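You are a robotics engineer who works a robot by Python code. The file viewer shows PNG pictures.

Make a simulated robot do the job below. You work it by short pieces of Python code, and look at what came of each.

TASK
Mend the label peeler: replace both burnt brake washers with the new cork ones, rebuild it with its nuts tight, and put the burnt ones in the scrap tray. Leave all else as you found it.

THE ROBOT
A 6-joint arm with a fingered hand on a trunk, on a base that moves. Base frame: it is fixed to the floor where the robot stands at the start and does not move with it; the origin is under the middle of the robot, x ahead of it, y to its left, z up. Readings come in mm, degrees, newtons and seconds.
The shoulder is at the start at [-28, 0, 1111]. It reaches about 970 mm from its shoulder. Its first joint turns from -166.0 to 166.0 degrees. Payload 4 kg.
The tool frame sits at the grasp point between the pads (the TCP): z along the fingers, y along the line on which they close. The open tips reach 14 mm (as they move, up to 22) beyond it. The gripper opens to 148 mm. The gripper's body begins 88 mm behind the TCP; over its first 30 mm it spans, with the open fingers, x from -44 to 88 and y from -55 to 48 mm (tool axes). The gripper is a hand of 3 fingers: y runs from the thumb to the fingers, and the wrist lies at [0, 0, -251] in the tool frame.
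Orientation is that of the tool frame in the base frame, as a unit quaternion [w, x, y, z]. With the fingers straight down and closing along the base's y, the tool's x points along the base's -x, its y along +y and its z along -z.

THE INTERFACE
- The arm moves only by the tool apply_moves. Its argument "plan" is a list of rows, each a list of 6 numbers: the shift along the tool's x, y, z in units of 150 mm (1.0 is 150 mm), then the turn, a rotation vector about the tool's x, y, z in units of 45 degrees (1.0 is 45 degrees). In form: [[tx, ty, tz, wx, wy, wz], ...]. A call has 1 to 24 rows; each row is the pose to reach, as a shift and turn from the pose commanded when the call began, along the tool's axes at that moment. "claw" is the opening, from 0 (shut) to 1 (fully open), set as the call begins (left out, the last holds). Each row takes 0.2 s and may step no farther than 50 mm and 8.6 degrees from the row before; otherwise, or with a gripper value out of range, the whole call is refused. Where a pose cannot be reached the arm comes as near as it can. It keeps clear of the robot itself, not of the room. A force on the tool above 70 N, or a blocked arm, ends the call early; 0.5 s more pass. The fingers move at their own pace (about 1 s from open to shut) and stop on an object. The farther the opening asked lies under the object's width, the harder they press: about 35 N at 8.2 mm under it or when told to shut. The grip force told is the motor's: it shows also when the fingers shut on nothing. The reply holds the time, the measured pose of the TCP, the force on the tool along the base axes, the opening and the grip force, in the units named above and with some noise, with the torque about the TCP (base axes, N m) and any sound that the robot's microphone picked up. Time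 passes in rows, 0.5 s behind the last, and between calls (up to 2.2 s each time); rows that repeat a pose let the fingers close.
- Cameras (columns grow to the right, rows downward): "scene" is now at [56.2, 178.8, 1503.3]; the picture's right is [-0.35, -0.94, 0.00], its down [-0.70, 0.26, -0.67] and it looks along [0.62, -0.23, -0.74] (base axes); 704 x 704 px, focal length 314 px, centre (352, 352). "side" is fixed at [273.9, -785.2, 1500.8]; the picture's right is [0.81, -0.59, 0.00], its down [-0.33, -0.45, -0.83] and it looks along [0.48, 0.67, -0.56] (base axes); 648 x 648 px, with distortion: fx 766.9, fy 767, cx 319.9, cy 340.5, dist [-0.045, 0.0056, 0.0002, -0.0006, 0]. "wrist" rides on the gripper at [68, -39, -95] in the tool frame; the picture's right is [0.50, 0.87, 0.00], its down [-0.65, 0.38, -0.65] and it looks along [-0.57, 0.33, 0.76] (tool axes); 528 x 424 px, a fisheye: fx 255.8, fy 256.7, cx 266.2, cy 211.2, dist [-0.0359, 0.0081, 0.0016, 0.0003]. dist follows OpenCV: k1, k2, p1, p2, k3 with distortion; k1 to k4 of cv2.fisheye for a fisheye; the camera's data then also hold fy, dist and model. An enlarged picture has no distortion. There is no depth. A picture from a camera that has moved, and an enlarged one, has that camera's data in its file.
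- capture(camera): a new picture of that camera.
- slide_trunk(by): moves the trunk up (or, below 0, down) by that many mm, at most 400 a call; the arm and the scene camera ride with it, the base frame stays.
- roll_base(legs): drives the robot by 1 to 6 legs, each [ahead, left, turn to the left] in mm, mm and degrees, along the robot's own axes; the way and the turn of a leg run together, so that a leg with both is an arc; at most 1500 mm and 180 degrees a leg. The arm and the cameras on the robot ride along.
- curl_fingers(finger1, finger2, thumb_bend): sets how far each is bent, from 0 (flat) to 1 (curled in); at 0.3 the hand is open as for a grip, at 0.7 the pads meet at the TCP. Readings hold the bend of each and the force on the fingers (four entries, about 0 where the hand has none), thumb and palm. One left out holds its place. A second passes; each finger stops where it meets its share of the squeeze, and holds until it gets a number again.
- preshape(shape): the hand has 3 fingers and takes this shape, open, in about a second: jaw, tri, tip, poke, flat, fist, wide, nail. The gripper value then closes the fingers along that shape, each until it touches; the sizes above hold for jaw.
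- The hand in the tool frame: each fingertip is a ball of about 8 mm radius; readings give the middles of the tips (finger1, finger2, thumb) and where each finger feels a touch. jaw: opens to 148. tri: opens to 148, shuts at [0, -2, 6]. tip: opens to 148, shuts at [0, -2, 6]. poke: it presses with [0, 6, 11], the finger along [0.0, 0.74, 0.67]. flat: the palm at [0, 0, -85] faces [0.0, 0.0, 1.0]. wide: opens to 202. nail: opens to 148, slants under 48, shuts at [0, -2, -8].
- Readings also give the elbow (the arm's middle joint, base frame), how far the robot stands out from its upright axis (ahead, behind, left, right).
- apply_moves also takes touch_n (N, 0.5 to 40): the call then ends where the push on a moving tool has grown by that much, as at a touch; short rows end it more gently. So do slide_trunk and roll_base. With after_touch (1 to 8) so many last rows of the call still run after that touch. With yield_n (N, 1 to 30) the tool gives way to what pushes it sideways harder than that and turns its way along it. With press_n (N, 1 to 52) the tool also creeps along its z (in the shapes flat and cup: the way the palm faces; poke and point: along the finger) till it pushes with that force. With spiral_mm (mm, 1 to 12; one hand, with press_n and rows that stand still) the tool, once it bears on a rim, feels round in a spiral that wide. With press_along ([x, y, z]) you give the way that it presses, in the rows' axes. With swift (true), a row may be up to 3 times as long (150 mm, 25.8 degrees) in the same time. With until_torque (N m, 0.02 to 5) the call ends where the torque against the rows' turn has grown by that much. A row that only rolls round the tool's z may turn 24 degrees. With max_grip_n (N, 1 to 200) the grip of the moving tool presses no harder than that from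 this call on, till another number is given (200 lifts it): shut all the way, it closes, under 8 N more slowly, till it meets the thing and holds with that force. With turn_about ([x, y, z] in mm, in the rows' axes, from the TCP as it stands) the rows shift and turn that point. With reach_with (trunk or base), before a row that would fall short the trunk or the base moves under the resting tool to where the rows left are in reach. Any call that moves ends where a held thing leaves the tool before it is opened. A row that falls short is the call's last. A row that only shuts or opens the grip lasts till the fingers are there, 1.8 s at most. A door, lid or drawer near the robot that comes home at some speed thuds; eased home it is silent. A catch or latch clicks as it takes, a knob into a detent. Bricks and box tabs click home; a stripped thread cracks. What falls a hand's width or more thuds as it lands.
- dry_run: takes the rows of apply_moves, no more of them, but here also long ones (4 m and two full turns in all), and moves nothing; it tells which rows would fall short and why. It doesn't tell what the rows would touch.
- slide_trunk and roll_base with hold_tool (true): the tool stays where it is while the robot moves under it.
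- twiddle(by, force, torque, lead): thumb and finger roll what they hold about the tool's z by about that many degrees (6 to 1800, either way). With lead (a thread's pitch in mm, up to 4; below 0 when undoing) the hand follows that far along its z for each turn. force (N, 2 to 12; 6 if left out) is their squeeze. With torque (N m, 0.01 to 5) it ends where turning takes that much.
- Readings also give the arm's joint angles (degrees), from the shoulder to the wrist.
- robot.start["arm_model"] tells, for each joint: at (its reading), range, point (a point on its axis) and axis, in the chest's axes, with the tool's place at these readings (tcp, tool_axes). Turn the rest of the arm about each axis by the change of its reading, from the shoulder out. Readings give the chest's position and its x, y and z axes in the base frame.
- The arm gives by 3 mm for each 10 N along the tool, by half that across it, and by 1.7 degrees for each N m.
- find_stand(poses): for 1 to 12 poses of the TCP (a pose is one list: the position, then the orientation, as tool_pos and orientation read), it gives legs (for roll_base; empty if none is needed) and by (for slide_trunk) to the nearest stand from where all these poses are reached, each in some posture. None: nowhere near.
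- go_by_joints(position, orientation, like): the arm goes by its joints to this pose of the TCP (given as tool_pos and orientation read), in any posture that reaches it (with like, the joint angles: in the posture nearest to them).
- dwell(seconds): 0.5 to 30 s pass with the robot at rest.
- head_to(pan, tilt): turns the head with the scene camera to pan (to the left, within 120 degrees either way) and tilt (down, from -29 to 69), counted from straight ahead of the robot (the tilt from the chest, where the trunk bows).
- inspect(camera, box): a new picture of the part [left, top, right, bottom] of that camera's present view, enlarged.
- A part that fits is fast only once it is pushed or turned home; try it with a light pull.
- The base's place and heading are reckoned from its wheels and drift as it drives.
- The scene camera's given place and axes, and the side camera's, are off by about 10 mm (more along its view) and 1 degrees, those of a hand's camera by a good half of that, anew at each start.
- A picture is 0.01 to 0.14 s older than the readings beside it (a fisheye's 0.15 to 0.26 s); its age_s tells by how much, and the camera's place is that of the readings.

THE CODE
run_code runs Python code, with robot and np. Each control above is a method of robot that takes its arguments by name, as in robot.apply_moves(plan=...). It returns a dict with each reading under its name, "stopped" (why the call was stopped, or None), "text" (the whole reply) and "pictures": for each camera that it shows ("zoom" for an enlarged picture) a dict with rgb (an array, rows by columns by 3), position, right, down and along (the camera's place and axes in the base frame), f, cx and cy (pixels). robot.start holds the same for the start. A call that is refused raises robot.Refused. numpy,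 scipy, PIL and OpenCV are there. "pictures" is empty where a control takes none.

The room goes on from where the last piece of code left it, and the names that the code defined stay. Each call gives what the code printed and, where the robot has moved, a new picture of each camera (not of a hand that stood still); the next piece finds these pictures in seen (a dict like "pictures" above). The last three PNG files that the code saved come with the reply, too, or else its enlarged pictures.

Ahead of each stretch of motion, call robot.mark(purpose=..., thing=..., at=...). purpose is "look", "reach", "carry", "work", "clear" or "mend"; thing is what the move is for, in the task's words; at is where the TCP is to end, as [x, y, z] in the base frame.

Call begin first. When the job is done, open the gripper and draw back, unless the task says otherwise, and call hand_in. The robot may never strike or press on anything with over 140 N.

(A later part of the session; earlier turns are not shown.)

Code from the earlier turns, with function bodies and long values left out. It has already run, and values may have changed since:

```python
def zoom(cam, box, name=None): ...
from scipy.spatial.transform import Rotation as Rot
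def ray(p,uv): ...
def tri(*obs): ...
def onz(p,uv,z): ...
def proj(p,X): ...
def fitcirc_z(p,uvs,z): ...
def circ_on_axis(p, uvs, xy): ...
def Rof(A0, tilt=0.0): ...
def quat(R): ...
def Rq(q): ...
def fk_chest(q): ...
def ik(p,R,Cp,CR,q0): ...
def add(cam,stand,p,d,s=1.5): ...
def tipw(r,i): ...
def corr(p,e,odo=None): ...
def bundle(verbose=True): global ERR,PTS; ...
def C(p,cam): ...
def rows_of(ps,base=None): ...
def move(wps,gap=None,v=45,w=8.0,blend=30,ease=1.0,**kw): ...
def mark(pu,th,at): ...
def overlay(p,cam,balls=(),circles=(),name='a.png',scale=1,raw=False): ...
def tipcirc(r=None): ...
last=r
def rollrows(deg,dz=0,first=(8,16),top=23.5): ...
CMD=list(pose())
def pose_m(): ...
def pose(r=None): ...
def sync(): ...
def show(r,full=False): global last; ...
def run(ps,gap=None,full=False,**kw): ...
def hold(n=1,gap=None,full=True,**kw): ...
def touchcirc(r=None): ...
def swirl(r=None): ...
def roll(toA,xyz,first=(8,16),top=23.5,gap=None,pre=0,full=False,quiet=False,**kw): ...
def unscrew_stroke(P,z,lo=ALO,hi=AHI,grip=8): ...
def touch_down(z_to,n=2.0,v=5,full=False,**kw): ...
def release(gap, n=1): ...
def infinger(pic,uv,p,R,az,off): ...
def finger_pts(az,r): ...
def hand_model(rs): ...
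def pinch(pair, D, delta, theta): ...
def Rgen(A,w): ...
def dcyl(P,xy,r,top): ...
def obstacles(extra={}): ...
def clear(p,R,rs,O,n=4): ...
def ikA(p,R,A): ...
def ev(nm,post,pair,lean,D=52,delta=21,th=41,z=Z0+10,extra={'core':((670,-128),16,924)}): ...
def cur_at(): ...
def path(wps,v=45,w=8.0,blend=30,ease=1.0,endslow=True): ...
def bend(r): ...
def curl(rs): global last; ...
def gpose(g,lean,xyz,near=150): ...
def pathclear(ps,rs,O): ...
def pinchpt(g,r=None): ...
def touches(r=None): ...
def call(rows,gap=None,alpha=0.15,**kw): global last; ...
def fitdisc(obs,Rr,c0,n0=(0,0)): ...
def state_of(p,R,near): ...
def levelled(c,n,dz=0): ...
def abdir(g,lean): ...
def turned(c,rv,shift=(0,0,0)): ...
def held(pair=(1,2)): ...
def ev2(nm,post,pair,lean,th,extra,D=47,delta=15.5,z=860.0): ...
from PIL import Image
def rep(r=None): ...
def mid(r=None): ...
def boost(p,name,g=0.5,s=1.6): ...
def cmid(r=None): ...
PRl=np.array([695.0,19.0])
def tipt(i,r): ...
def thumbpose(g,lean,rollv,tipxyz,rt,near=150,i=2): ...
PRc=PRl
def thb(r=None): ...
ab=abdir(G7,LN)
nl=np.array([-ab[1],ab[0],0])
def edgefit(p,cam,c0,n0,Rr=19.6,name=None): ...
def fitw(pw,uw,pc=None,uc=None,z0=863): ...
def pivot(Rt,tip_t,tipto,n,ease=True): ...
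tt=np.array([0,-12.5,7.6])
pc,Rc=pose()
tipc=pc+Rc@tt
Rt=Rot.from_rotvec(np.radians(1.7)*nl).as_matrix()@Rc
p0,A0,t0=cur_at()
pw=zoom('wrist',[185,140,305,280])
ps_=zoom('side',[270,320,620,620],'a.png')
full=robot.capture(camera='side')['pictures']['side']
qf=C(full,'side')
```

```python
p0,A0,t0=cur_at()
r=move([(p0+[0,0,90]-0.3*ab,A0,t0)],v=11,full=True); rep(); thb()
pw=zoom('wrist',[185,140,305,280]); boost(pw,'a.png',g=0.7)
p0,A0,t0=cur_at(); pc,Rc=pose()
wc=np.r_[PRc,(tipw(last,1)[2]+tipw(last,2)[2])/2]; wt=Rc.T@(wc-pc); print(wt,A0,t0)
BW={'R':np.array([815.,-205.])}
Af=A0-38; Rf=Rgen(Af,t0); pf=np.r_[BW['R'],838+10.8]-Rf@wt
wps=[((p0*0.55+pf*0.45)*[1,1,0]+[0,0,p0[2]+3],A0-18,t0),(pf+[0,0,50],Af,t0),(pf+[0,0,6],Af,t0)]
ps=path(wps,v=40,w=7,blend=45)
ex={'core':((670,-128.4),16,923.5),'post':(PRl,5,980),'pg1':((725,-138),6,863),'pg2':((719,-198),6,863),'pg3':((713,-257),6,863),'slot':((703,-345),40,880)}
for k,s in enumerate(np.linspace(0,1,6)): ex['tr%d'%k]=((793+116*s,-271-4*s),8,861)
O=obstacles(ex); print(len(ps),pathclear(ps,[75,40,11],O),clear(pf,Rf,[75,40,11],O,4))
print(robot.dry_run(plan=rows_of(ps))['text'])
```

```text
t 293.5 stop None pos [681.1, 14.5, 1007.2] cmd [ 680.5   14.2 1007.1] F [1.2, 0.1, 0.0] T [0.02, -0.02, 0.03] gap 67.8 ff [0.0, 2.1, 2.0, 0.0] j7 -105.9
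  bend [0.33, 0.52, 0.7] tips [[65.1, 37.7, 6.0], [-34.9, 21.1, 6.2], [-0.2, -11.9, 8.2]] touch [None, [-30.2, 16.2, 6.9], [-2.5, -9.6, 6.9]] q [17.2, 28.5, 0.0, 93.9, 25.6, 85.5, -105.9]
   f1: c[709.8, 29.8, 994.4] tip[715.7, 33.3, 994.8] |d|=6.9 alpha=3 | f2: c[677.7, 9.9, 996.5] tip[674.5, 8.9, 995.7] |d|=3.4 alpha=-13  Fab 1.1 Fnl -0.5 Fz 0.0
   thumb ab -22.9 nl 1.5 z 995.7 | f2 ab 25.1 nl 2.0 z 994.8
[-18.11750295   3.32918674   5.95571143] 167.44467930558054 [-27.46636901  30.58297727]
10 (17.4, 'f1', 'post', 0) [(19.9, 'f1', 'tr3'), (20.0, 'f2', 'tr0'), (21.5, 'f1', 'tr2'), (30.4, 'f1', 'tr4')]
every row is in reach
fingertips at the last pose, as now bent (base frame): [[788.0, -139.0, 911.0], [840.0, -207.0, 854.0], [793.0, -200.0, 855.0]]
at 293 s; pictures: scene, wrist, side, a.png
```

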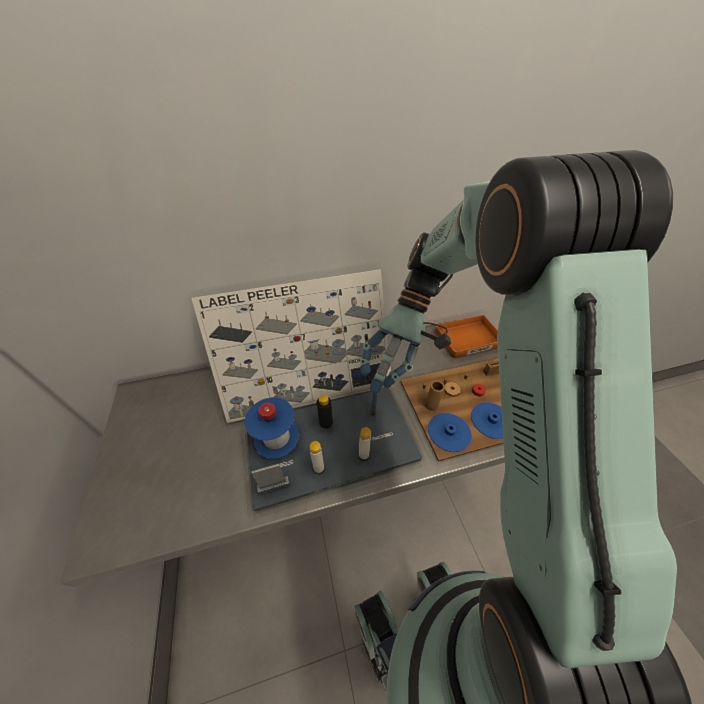

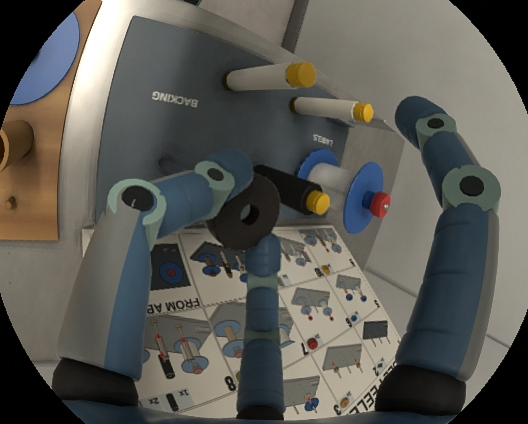

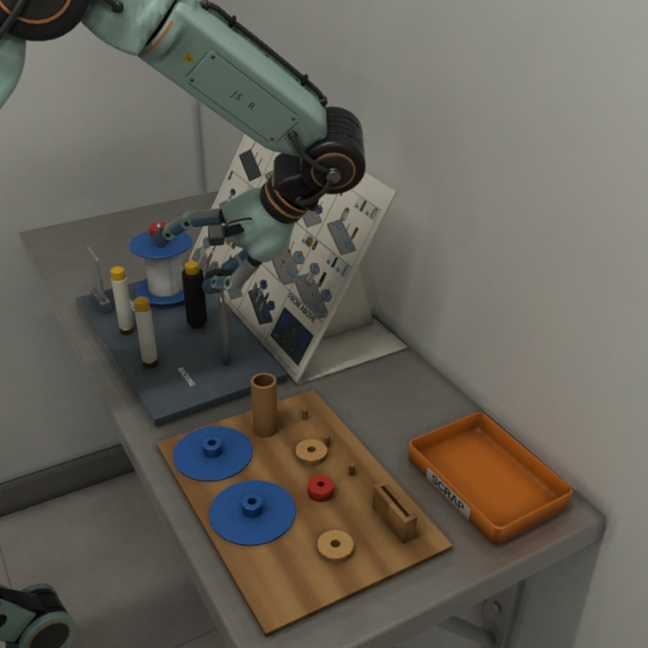

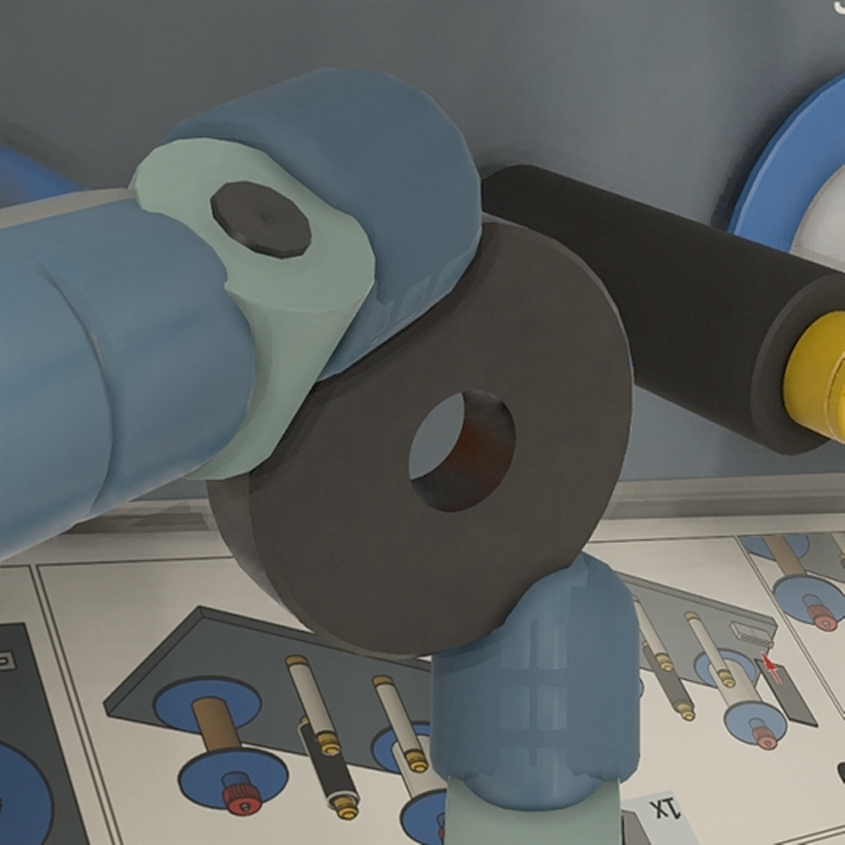

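```python
mark('carry','burnt brake washer (right spindle)',pf)
r=run(ps,full=True); print(touches())
if not r['stopped']:
    r=touch_down(pf[2]-5,n=1.5,v=3,full=True); print(touches())
```

```text
t 295.9 stop None pos [801.0, -200.5, 865.9] cmd [ 800.7 -199.9  866.6] F [0.2, 0.8, 1.1] T [-0.01, 0.01, -0.02] gap 67.2 ff [0.0, 3.3, 3.3, 0.0] j7 -90.2
  bend [0.33, 0.52, 0.7] tips [[65.1, 37.7, 6.0], [-35.9, 18.8, 5.3], [-0.2, -11.2, 6.6]] touch [None, [-32.4, 14.8, 6.4], [-2.1, -9.4, 7.7]] q [36.6, 61.7, 0.0, 55.6, 37.6, 85.3, -90.2]
([None, [833.3, -208.4, 851.5], [795.3, -201.0, 855.0]], [[788.5, -140.7, 910.2], [838.5, -209.3, 852.4], [792.7, -201.5, 855.9]])
t 297.3 stop stopped in row 4: the force on the tool changed by as much as was asked; the commanded pose now lies on the row's line, as far along as the tool got pos [800.8, -199.4, 859.2] cmd [ 800.7 -199.9  859.3] F [0.6, -1.2, 1.7] T [-0.03, -0.1, 0.0] gap 67.1 ff [0.1, 3.6, 2.3, 0.1] j7 -90.4
  bend [0.33, 0.52, 0.7] tips [[65.1, 37.7, 6.0], [-34.4, 21.8, 8.1], [-0.2, -11.2, 6.6]] touch [None, [-33.9, 17.8, 12.8], [-3.2, -7.4, 7.1]] q [36.5, 62.2, 0.0, 55.5, 37.7, 84.7, -90.4]
([None, [836.5, -202.6, 840.7], [797.4, -200.0, 849.0]], [[788.2, -139.5, 903.4], [839.8, -204.1, 845.7], [792.5, -200.4, 849.2]])
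at 297 s; pictures: scene, wrist, side
```

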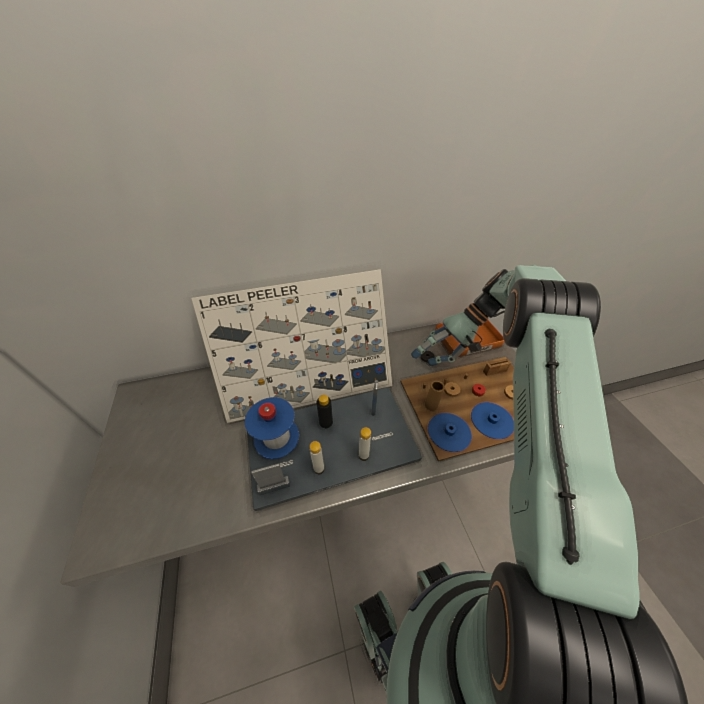

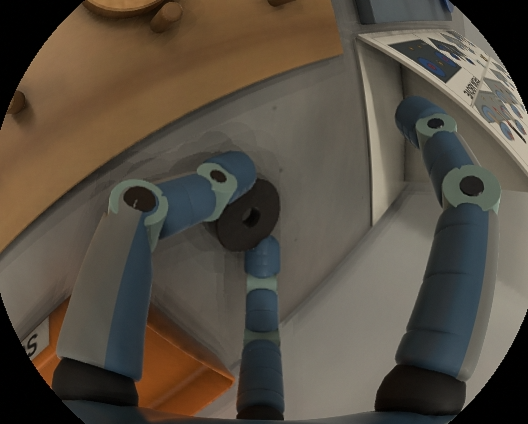

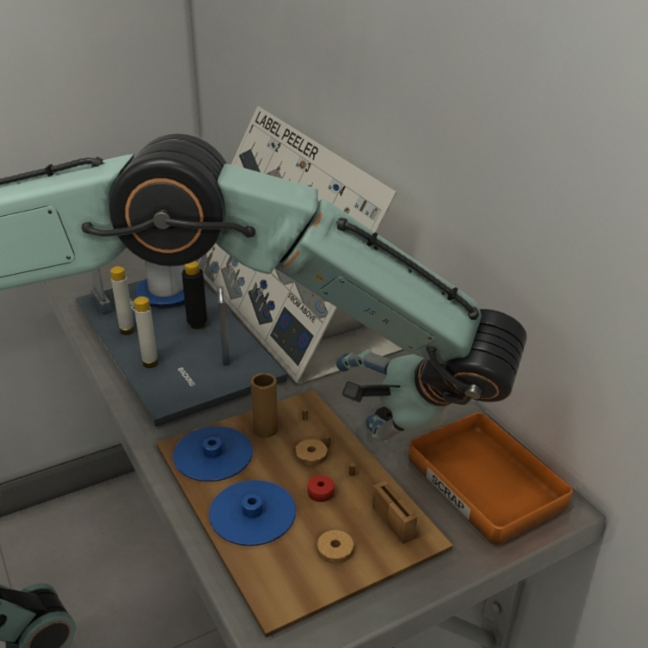

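```python
p0,A0,t0=cur_at()
mark('clear','burnt brake washer (right spindle)',p0+[0,0,45])
curl([None,45,14])
W1=np.array([691.8,-201.3])
wps=[(p0+[0,0,45],A0,t0),(np.r_[W1,955],215,0)]
ps=path(wps,v=40,w=8.2,blend=35); print(len(ps),pathclear(ps,[75,45,14],O))
mark('reach','new cork washer (first)',np.r_[W1,955])
r=run(ps)
r=robot.preshape(shape='nail'); show(r,True)
```

```text
t 298.6 stop None pos [801.5, -199.6, 858.6] cmd [ 800.7 -199.9  859.3] F [2.3, 0.2, 3.0] T [0.01, -0.18, 0.03] gap 70.1 ff [0.1, 4.0, 0.0, 0.0] j7 -90.6
  bend [0.33, 0.49, 0.68] tips [[65.1, 37.7, 6.0], [-39.1, 24.3, 6.8], [0.1, -16.2, 7.5]] touch [None, [-43.0, 20.1, 17.6], None] q [36.5, 62.1, 0.0, 55.6, 37.8, 84.7, -90.6]
  r [75.2 46.  16.2]
14 (22.5, 'f0', 'core', 7)
t 301.8 stop None pos [694.2, -201.9, 954.1] cmd [ 692.2 -201.4  954.9] F [0.6, 0.0, 0.5] T [0.0, -0.03, 0.02] gap 70.1 ff [0.1, 0.0, 0.0, 0.0] j7 -158.3
t 302.7 stop None pos [694.3, -201.7, 954.0] cmd [ 692.2 -201.4  954.9] F [0.7, -0.5, -0.3] T [-0.02, -0.01, 0.02] gap 141.0 ff [0.1, 0.1, 0.0, 0.1] j7 -158.1
  bend [0.3, 0.31, 0.32] tips [[70.9, 41.0, 6.1], [-70.0, 40.1, 6.8], [-0.5, -82.0, 5.8]] touch None q [29.7, 22.6, 0.0, 103.9, 5.4, 46.3, -158.1]
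at 303 s; pictures: scene, wrist, side
```

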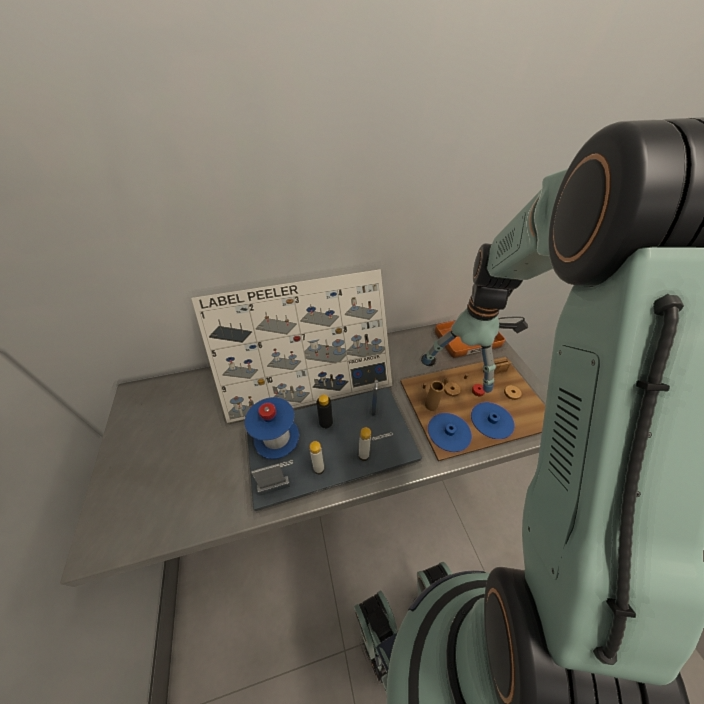

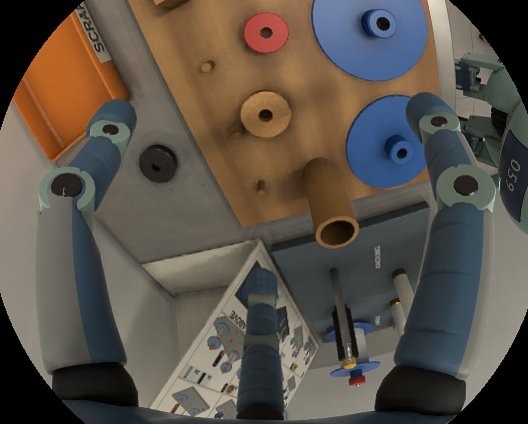

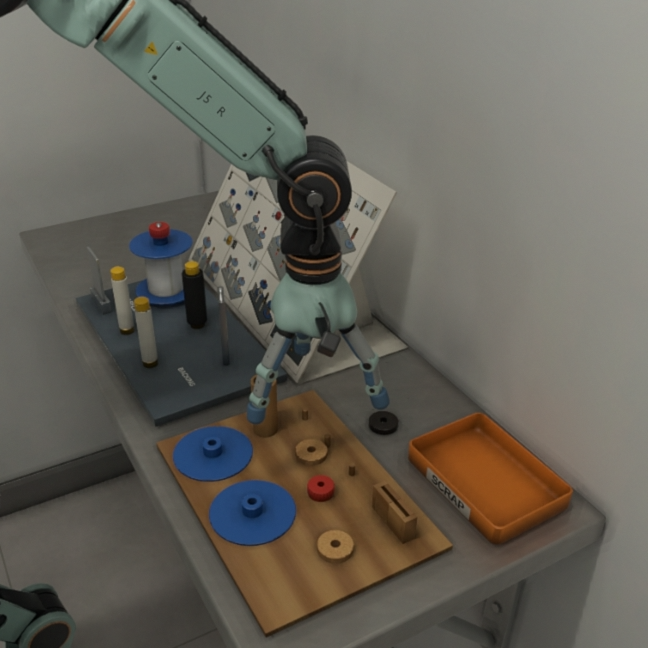

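```python
p1=zoom('wrist',[225,75,305,155],'a.png'); p2=zoom('wrist',[125,130,190,195],'b.png'); p3=zoom('wrist',[235,5,300,70],'c.png')
print(p1['position'])
```

```text
[ 659.3 -272.9 1050.4]
at 303 s; pictures: a.png, b.png, c.png
```

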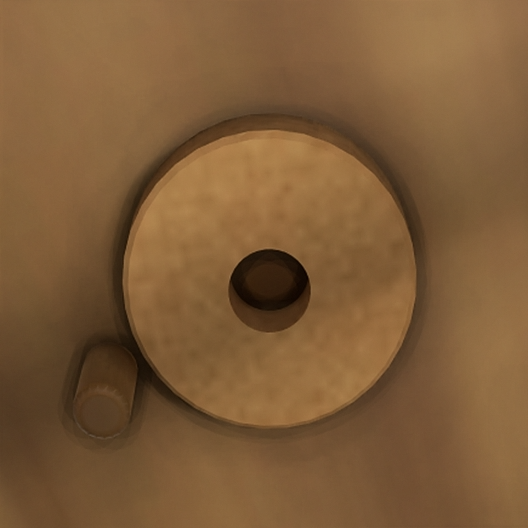

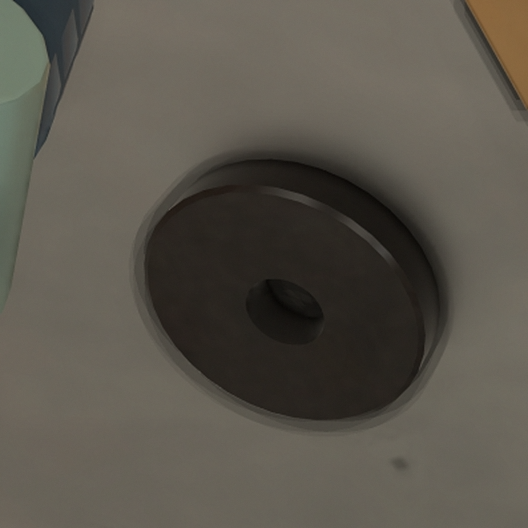

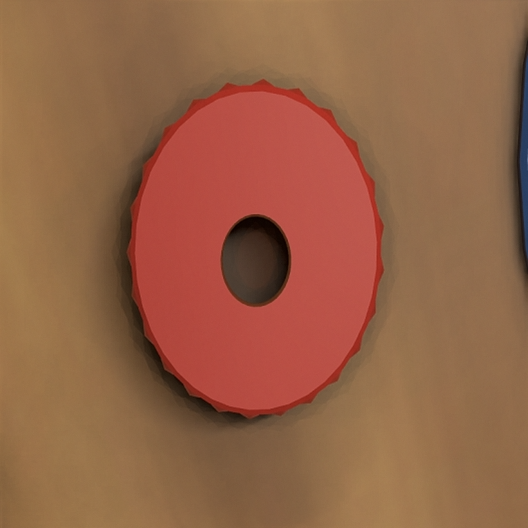

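```python
q1=C(p1,'wrist'); print('w1 rim',fitcirc_z(q1,[(123,280),(135,215),(190,147),(270,129),(350,153),(403,213),(417,280),(400,352),(345,410),(270,428),(195,408),(140,350)],851.0))
print('w1 hole',fitcirc_z(q1,[(228,290),(240,261),(270,249),(299,261),(311,290),(299,320),(270,332),(240,320)],851.5))
q2=C(p2,'wrist'); print('burnt',fitcirc_z(q2,[(145,260),(160,215),(205,190),(265,185),(330,205),(390,255),(420,310),(420,365),(385,408),(320,420),(250,403),(185,355),(155,305)],843.5))
print('burnt hole',fitcirc_z(q2,[(246,303),(255,284),(278,278),(305,288),(323,315),(315,337),(293,344),(263,332)],844))
q3=C(p3,'wrist'); print('nut hole',fitcirc_z(q3,[(220,260),(230,226),(255,213),(281,226),(291,260),(281,294),(256,307),(230,294)],858.5))
print('nut rim',fitcirc_z(q3,[(135,250),(165,140),(255,90),(345,138),(377,250),(345,360),(255,408),(165,358)],858.5))
print(last['tool_pos'],CMD[0])
```

```text
w1 rim (array([ 689.54430626, -202.03651032]), np.float64(20.17968451737794), np.float64(0.18370719858644396))
w1 hole (array([ 689.67082662, -201.89074372]), np.float64(5.635768288958765), np.float64(0.03091174391368605))
burnt (array([ 805.73539836, -202.92553985]), np.float64(19.808161437227593), np.float64(0.22527803047654263))
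burnt hole (array([ 806.0264404 , -202.87562277]), np.float64(5.530911019541017), np.float64(0.0780429823831891))
nut hole (array([ 661.26848235, -262.61268763]), np.float64(4.44299346766674), np.float64(0.0440480783649111))
nut rim (array([ 661.18992827, -262.671651  ]), np.float64(15.002288642696055), np.float64(0.12180454691985286))
[694.3, -201.7, 954.0] [ 692.16  -201.39   954.865]
at 303 s; pictures: none, as the robot has not moved
```

```python
W1=np.array([690.6,-201.7]); BW['R']=np.array([807.,-202.6])
mark('reach','new cork washer (first)',np.r_[W1,860])
r=move([(np.r_[W1,935],215,0),(np.r_[W1,872],215,0)],gap=50,v=16,full=True)
print(np.hypot(*np.array(r['fingertips'])[:,:2].T).round(1))
pw=zoom('wrist',[170,95,360,285],'a.png')
ps_=zoom('side',[265,390,365,490],'b.png')
```

```text
t 304.6 stop None pos [689.6, -201.2, 871.5] cmd [ 690.4 -201.6  871.9] F [-0.5, -0.3, 0.2] T [0.01, 0.02, -0.01] gap 54.9 ff [0.1, 0.1, 0.0, 0.0] j7 -159.1
  bend [0.59, 0.6, 0.44] tips [[28.6, 16.4, -5.5], [-28.9, 16.8, -6.0], [0.0, -34.8, -4.2]] touch None q [29.0, 31.0, 0.0, 106.3, 6.5, 35.5, -159.1]
[33.  33.4 34.8]
at 305 s; pictures: scene, wrist, side, a.png, b.png
```

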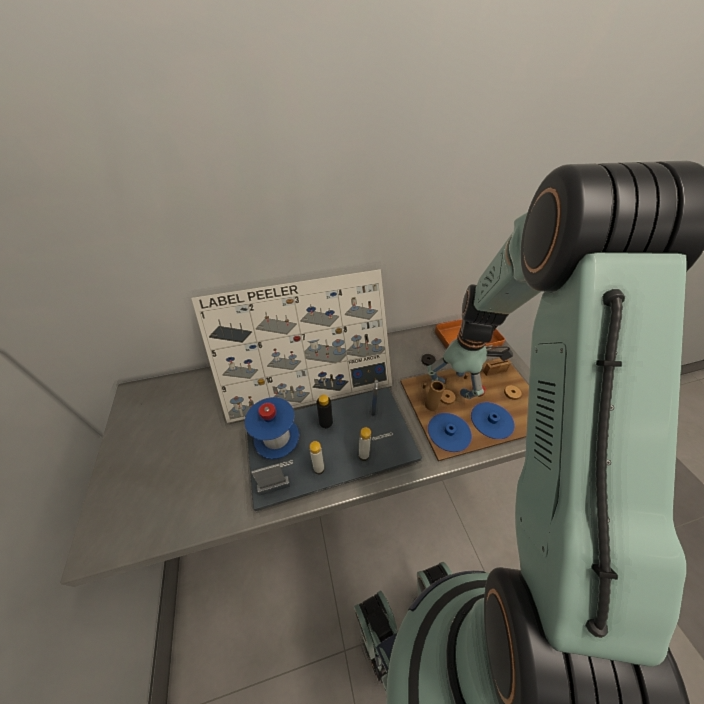

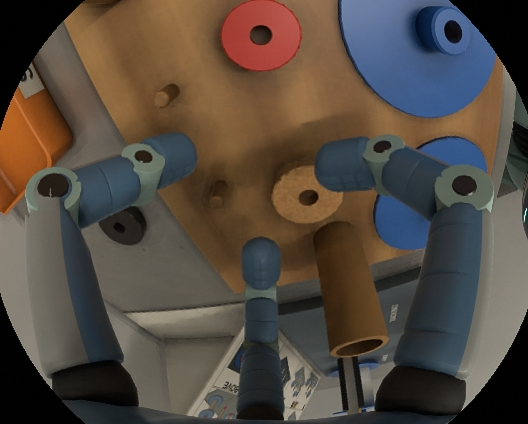

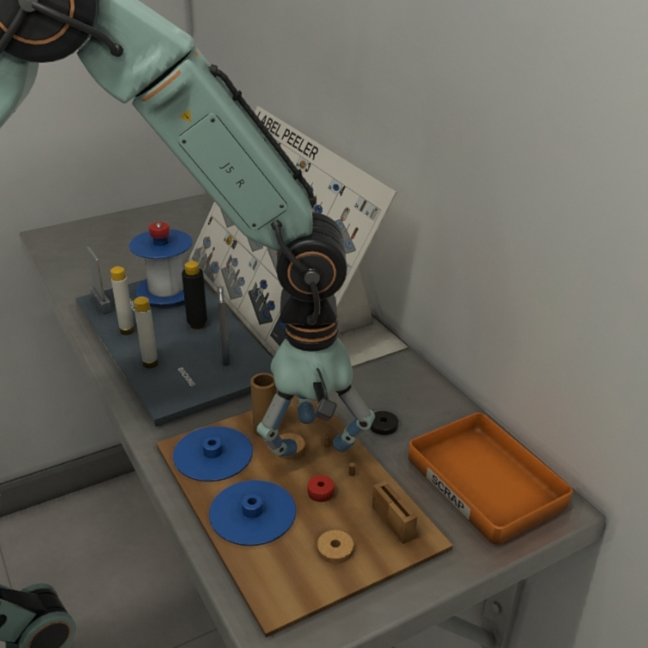

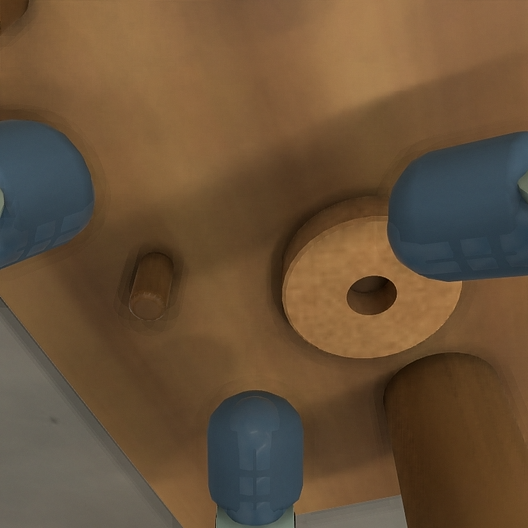

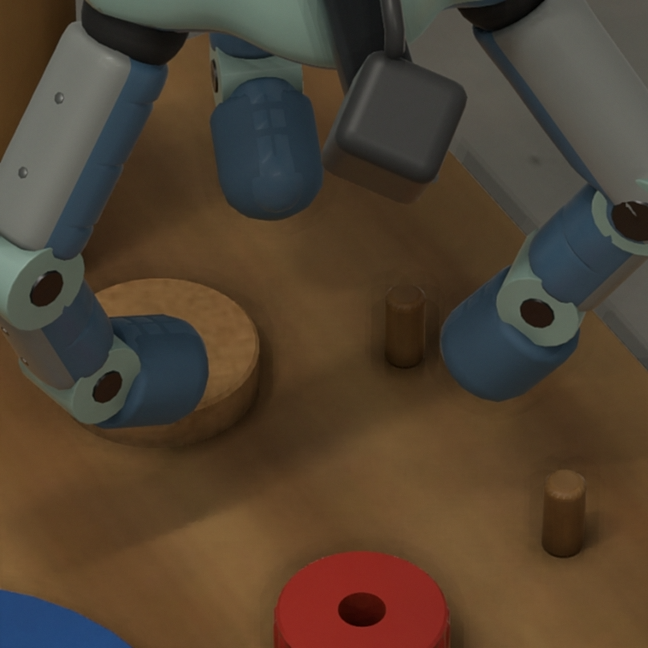

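```python
q1=C(pw,'wrist')
print('w1 hole',fitcirc_z(q1,[(346,296),(354,282),(372,276),(390,282),(397,295),(390,309),(371,315),(353,309)],851.5))
print('w1 rim',fitcirc_z(q1,[(283,295),(295,255),(330,226),(375,215),(300,335),(355,358),(410,347),(448,316),(461,285)],851.0))
print('peg',onz(q1,(149,303),857).round(1))
p3=zoom('wrist',[215,0,305,90],'c.png')
p4=zoom('wrist',[310,310,410,410],'a.png')
full=robot.capture(camera='side')['pictures']['side']; Image.fromarray(full['rgb'][340:600,150:470]).resize((960,780),Image.BICUBIC).save('b.png')
print(last['text'])
```

```text
w1 hole (array([ 674.51361167, -173.71173746]), np.float64(5.659345420722471), np.float64(0.2071203238692729))
w1 rim (array([ 674.44820965, -174.29757929]), np.float64(20.110315708604944), np.float64(0.156975615881064))
peg [ 718.  -196.7  857. ]
clock: 304.6
tool_pos: [689.6, -201.2, 871.5]
orientation: [-0.001, -0.299, 0.954, -0.002]
contact_force: [-0.5, -0.3, 0.2]
torque: [0.01, 0.02, -0.01]
finger_gap: 54.9
finger_force: 3.0
shape: nail
bend: [0.59, 0.6, 0.44]
finger forces: [0.1, 0.1, 0.1, 0.0, 0.0, 0.0]
fingertips: [[28.6, 16.4, -5.5], [-28.9, 16.8, -6.0], [0.0, -34.8, -4.2]]
joint angles: [29.0, 31.0, 0.0, 106.3, 6.5, 35.5, -159.1]
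elbow: [501.0, -70.5, 1383.1]
joints allow a turn about the tool's z of: [330.0, -10.0]
trunk travel left (down, up): [-262.0, 55.0]
robot x, y, heading: [290.8, 37.5, -0.4]
stands out: [465.0, 286.0, 355.0, 338.0]
chest position: [228.9, 38.9, 1115.9]
chest axes: [[0.9895, -0.0041, -0.1445], [0.0042, 1.0, 0.0], [0.1445, -0.0006, 0.9895]]
head pan, tilt: [-20.6, 48.1]
at 305 s; pictures: c.png, a.png, b.png
```

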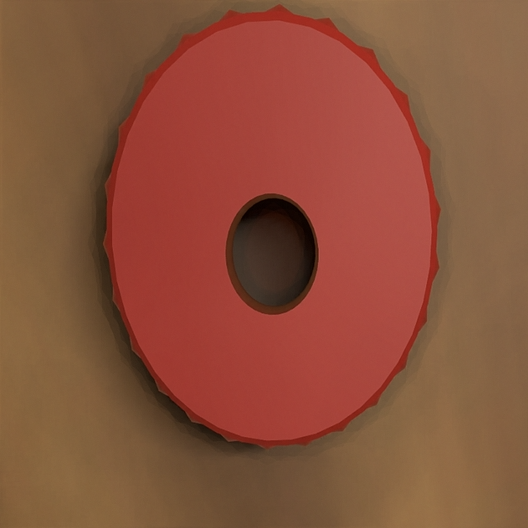

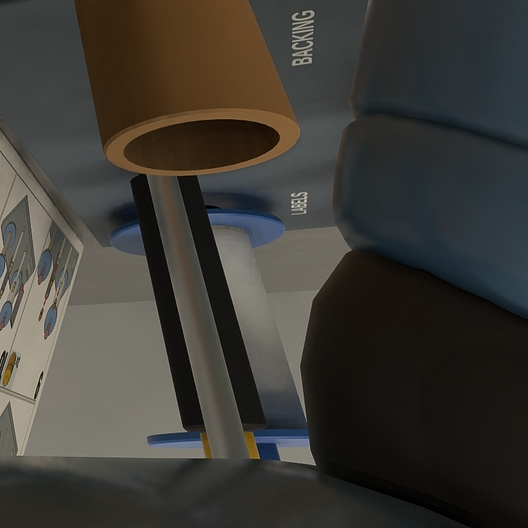

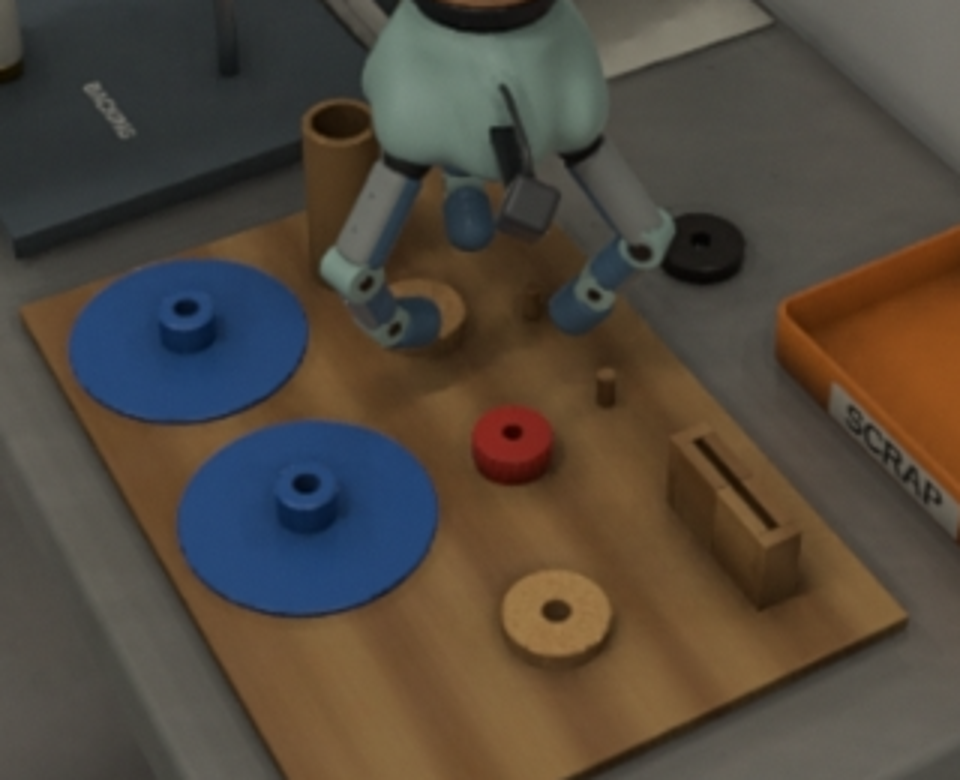

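```python
W1=np.array([675.0,-174.0])
mark('reach','new cork washer (first)',np.r_[W1,847])
r=move([(np.r_[W1,869],186,0),(np.r_[W1,855],186,0)],v=12,w=7,blend=8,full=True)
print(np.hypot(*np.array(r['fingertips'])[:,:2].T).round(1))
pw=zoom('wrist',[170,110,360,300],'a.png')
ps_=zoom('side',[245,380,345,480],'b.png')
```

```text
t 306.3 stop None pos [677.1, -173.3, 854.1] cmd [ 675.3 -173.9  854.9] F [-0.1, -0.4, 0.1] T [-0.04, 0.01, -0.05] gap 49.9 ff [0.0, 0.0, 0.0, 0.0] j7 -129.3
  bend [0.6, 0.6, 0.48] tips [[28.2, 16.7, -6.8], [-29.3, 15.7, -7.2], [0.4, -33.2, -6.6]] touch None q [26.8, 30.2, 0.0, 112.0, 7.5, 30.3, -129.3]
[32.8 33.2 33.2]
at 306 s; pictures: scene, wrist, side, a.png, b.png
```

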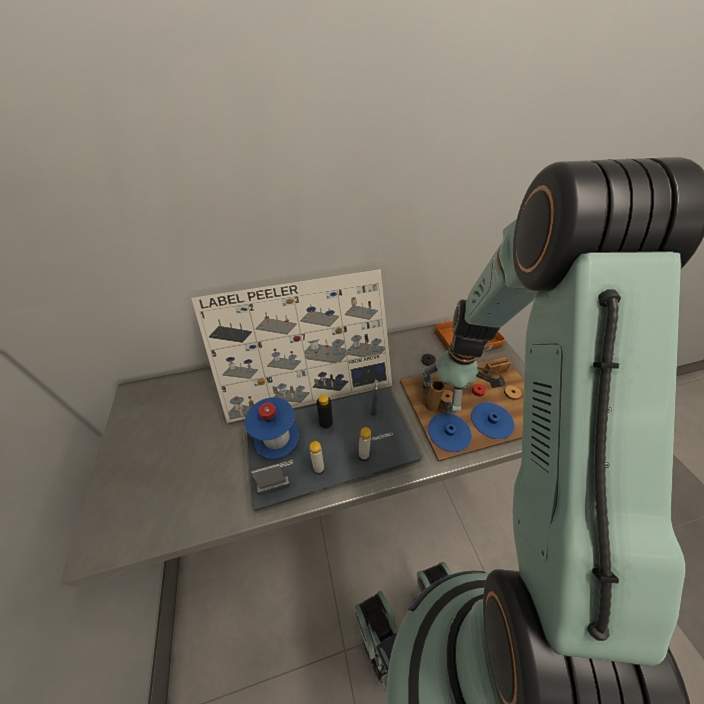

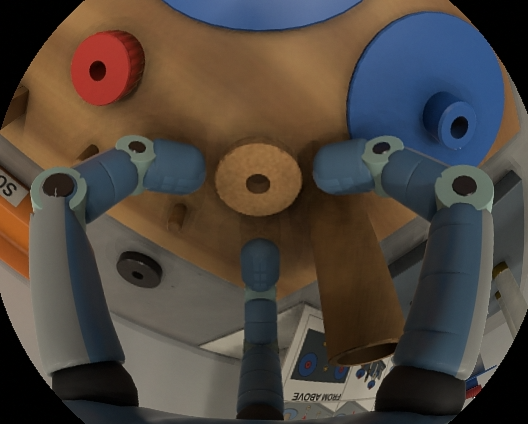

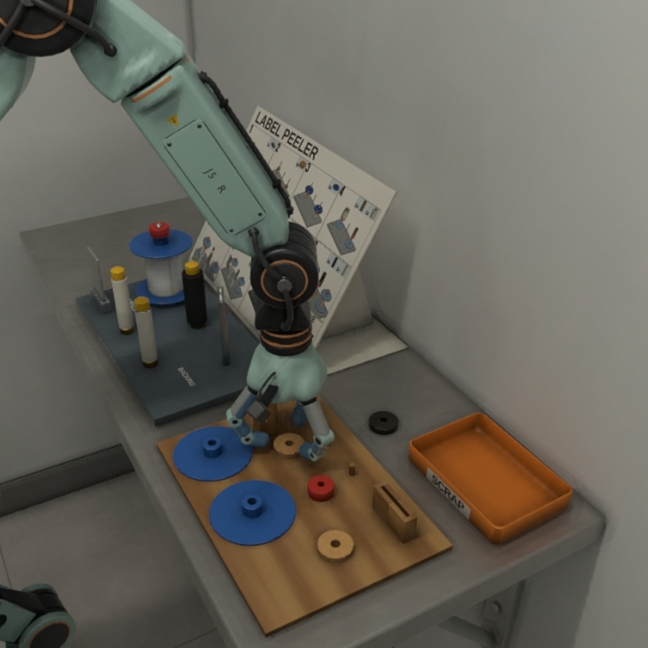

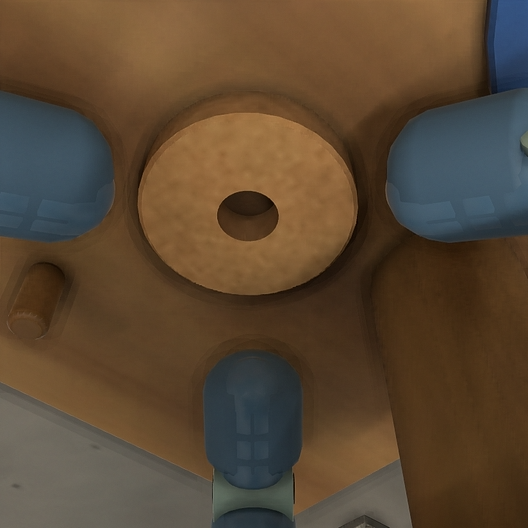

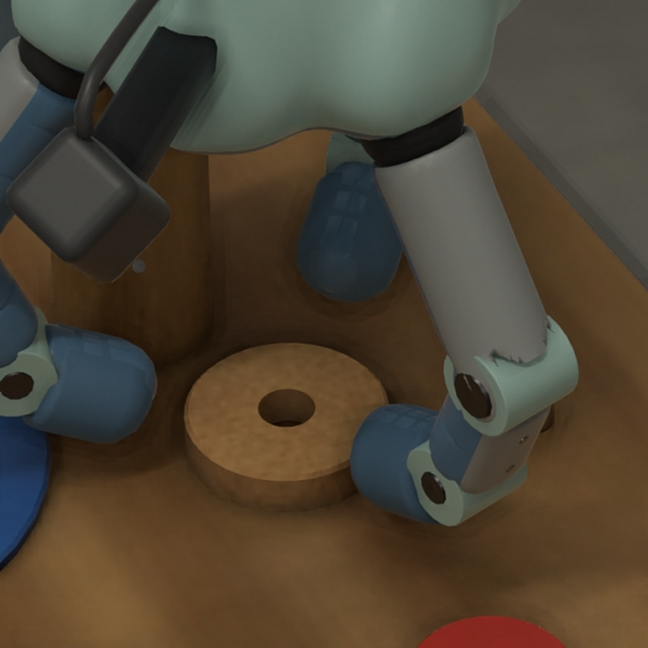

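```python
q1=C(pw,'wrist')
cw,rr,_=fitcirc_z(q1,[(217,216),(226,198),(248,191),(270,198),(279,215),(270,234),(248,241),(226,234)],851.5); print(cw,rr)
p0,A0,t0=cur_at(); d=cw-pose_m()[0][:2]; print(d)
r=run(path([(np.r_[p0[:2]+np.clip(d,-3,3)*0.7,848.5],186,0)],v=4,ease=0),touch_n=3)
r=call([[0]*6]*2,press_n=3); show(r,True); print(touches())
```

```text
[ 675.31835023 -175.74193288] 5.559628592754458
[-1.78164977 -2.44193288]
t 307.1 stop None pos [673.9, -177.0, 849.4] cmd [ 674.  -175.8  848.6] F [0.4, 0.5, 0.2] T [0.0, -0.03, 0.0] gap 49.9 ff [0.1, 0.0, 0.0, 0.1] j7 -130.1
t 307.9 stop None pos [673.9, -176.3, 847.9] cmd [ 673.9 -176.3  847.9] F [-0.6, 0.1, 0.8] T [0.06, -0.05, 0.0] gap 49.7 ff [0.1, 1.2, 0.0, 0.1] j7 -130.2
  bend [0.6, 0.6, 0.48] tips [[28.2, 16.7, -6.8], [-29.3, 15.7, -7.2], [0.4, -33.2, -6.6]] touch [None, [-51.1, 30.1, -10.0], None] q [27.2, 31.1, 0.0, 112.1, 8.0, 29.3, -130.2]
([None, [721.5, -140.9, 858.1], None], [[644.1, -162.7, 854.5], [701.3, -157.6, 855.2], [677.0, -209.3, 854.6]])
at 308 s; pictures: scene, wrist, side
```

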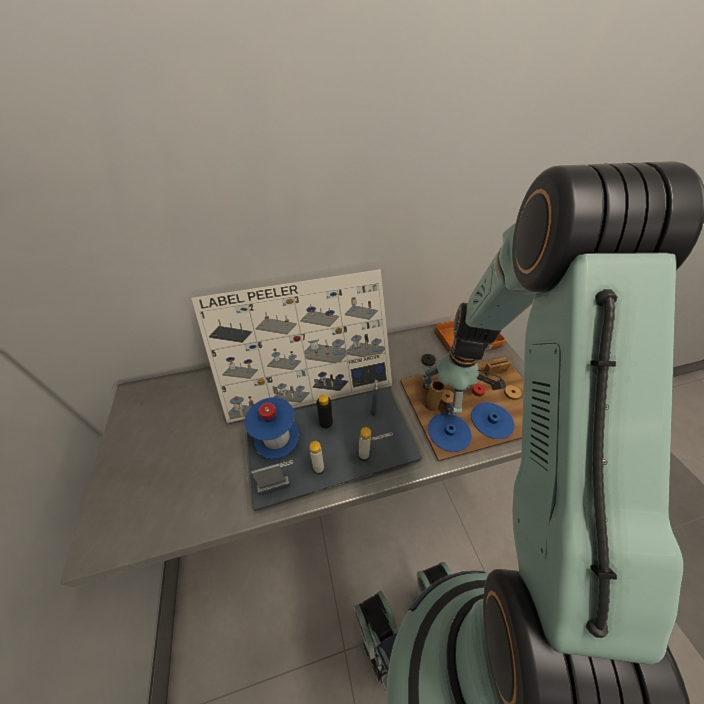

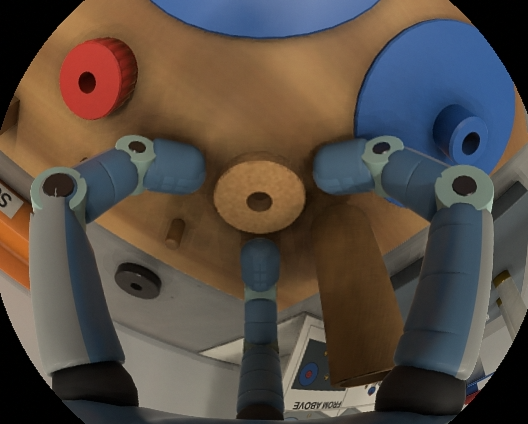

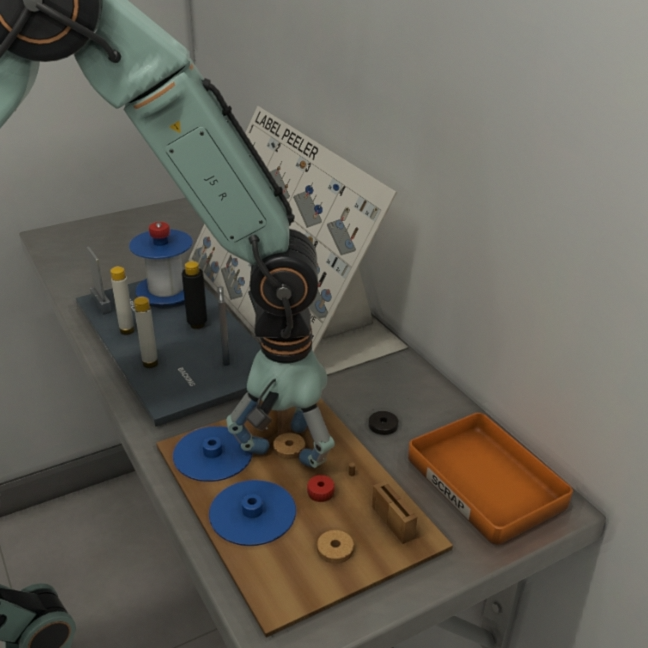

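```python
r=call([[0]*6]*4,gap=42,press_n=3); show(r,True); print(touches())
if last['contact_force'][2]<2 or last['tool_pos'][2]>846.8:
    r=call([[0]*6]*3,press_n=3); show(r,True); print(touches())
```

```text
t 309.3 stop None pos [672.6, -174.6, 843.7] cmd [ 672.6 -174.6  843.7] F [0.9, 0.0, 0.3] T [0.01, 0.01, -0.02] gap 42.3 ff [0.0, 0.0, 0.0, 0.1] j7 -130.2
  bend [0.62, 0.62, 0.51] tips [[26.0, 15.6, -8.2], [-25.0, 14.4, -7.3], [0.2, -29.7, -8.5]] touch None q [27.2, 31.5, 0.0, 112.2, 8.0, 28.9, -130.2]
([], [[645.0, -161.8, 851.7], [695.9, -157.6, 851.1], [675.5, -204.1, 852.3]])
t 310.2 stop None pos [672.9, -175.0, 842.4] cmd [ 672.9 -175.   842.4] F [0.7, 1.1, 2.1] T [0.05, -0.03, -0.01] gap 42.3 ff [0.4, 2.5, 0.0, 0.0] j7 -130.4
  bend [0.62, 0.63, 0.51] tips [[25.0, 14.9, -8.3], [-25.0, 14.4, -7.3], [0.8, -29.6, -7.6]] touch [[21.6, 11.0, 0.6], [-20.0, 13.2, -0.2], None] q [27.2, 31.7, 0.0, 112.2, 8.2, 28.7, -130.4]
([[650.3, -166.3, 841.6], [691.4, -159.8, 842.7], None], [[646.4, -162.8, 850.5], [696.2, -158.0, 849.8], [675.2, -204.5, 850.1]])
at 310 s; pictures: scene, wrist, side
```

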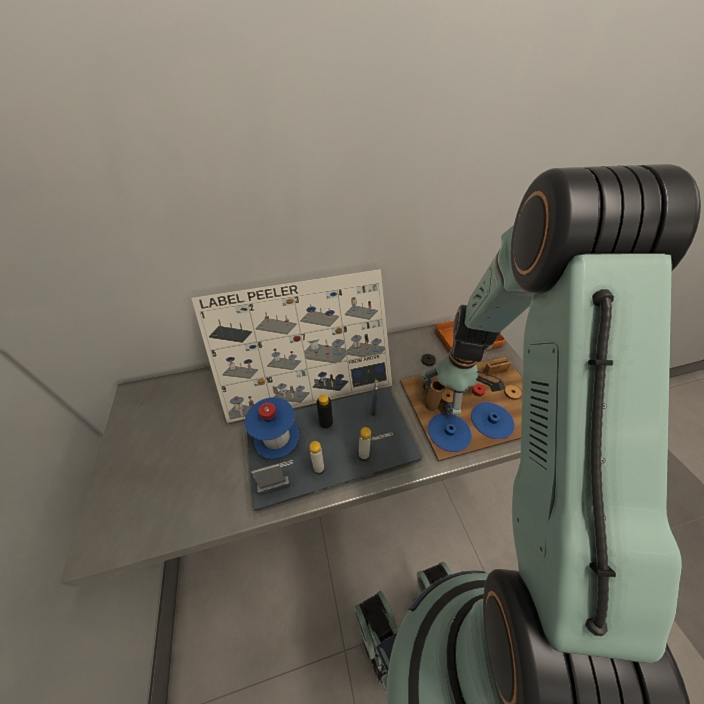

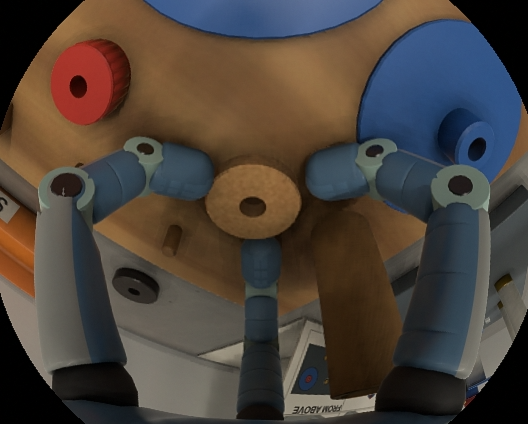

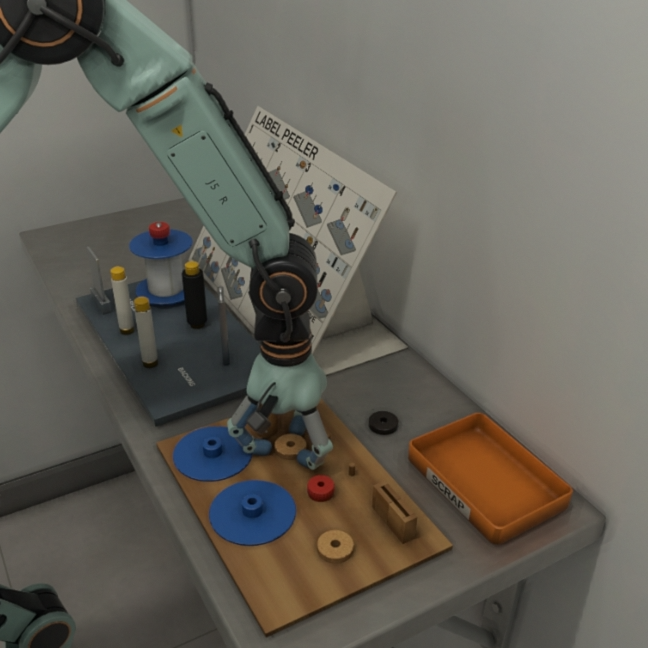

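```python
r=call([[0]*6]*4,gap=0,press_n=3,max_grip_n=5); show(r,True); print(touches())
p0,A0,t0=cur_at()
mark('carry','new cork washer (first)',np.r_[695.2,19.6,1000])
r=move([(np.r_[p0[:2],p0[2]+32],186,0)],v=8,ease=0,full=True); print(touches())
pw=zoom('wrist',[190,130,330,270],'a.png')
ps_=zoom('side',[245,375,335,465],'b.png')
```

```text
t 311.2 stop None pos [672.6, -175.5, 841.0] cmd [ 672.6 -175.5  841. ] F [0.0, 1.1, 0.7] T [0.01, -0.01, -0.03] gap 36.2 ff [2.5, 4.2, 3.5, 0.0] j7 -130.2
  bend [0.66, 0.66, 0.53] tips [[22.0, 12.5, -9.2], [-20.9, 12.1, -8.5], [-0.1, -25.8, -8.8]] touch [[17.3, 7.3, -8.6], [-17.1, 8.9, -8.4], [-0.4, -20.1, -8.6]] q [27.1, 31.8, 0.0, 112.1, 8.0, 28.6, -130.2]
([[654.6, -170.1, 849.5], [688.6, -164.8, 849.4], [675.1, -195.4, 849.6]], [[649.4, -165.4, 850.1], [692.1, -161.2, 849.6], [675.4, -201.1, 849.9]])
t 312.4 stop None pos [673.6, -175.0, 873.4] cmd [ 672.8 -175.4  873.1] F [0.0, -0.1, -0.1] T [-0.03, -0.04, 0.0] gap 35.4 ff [2.9, 3.4, 3.2, 0.1] j7 -129.3
  bend [0.66, 0.66, 0.54] tips [[22.0, 12.5, -9.2], [-20.9, 12.1, -8.5], [-0.4, -24.6, -10.0]] touch [[17.9, 8.3, -8.5], [-16.6, 8.4, -8.7], [0.8, -18.2, -8.9]] q [27.4, 28.0, 0.0, 112.0, 7.0, 33.0, -129.3]
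([[655.0, -168.6, 882.0], [689.3, -164.9, 882.0], [674.7, -193.2, 882.3]], [[650.5, -164.8, 882.7], [693.2, -160.8, 881.8], [676.6, -199.4, 883.4]])
at 312 s; pictures: scene, wrist, side, a.png, b.png
```

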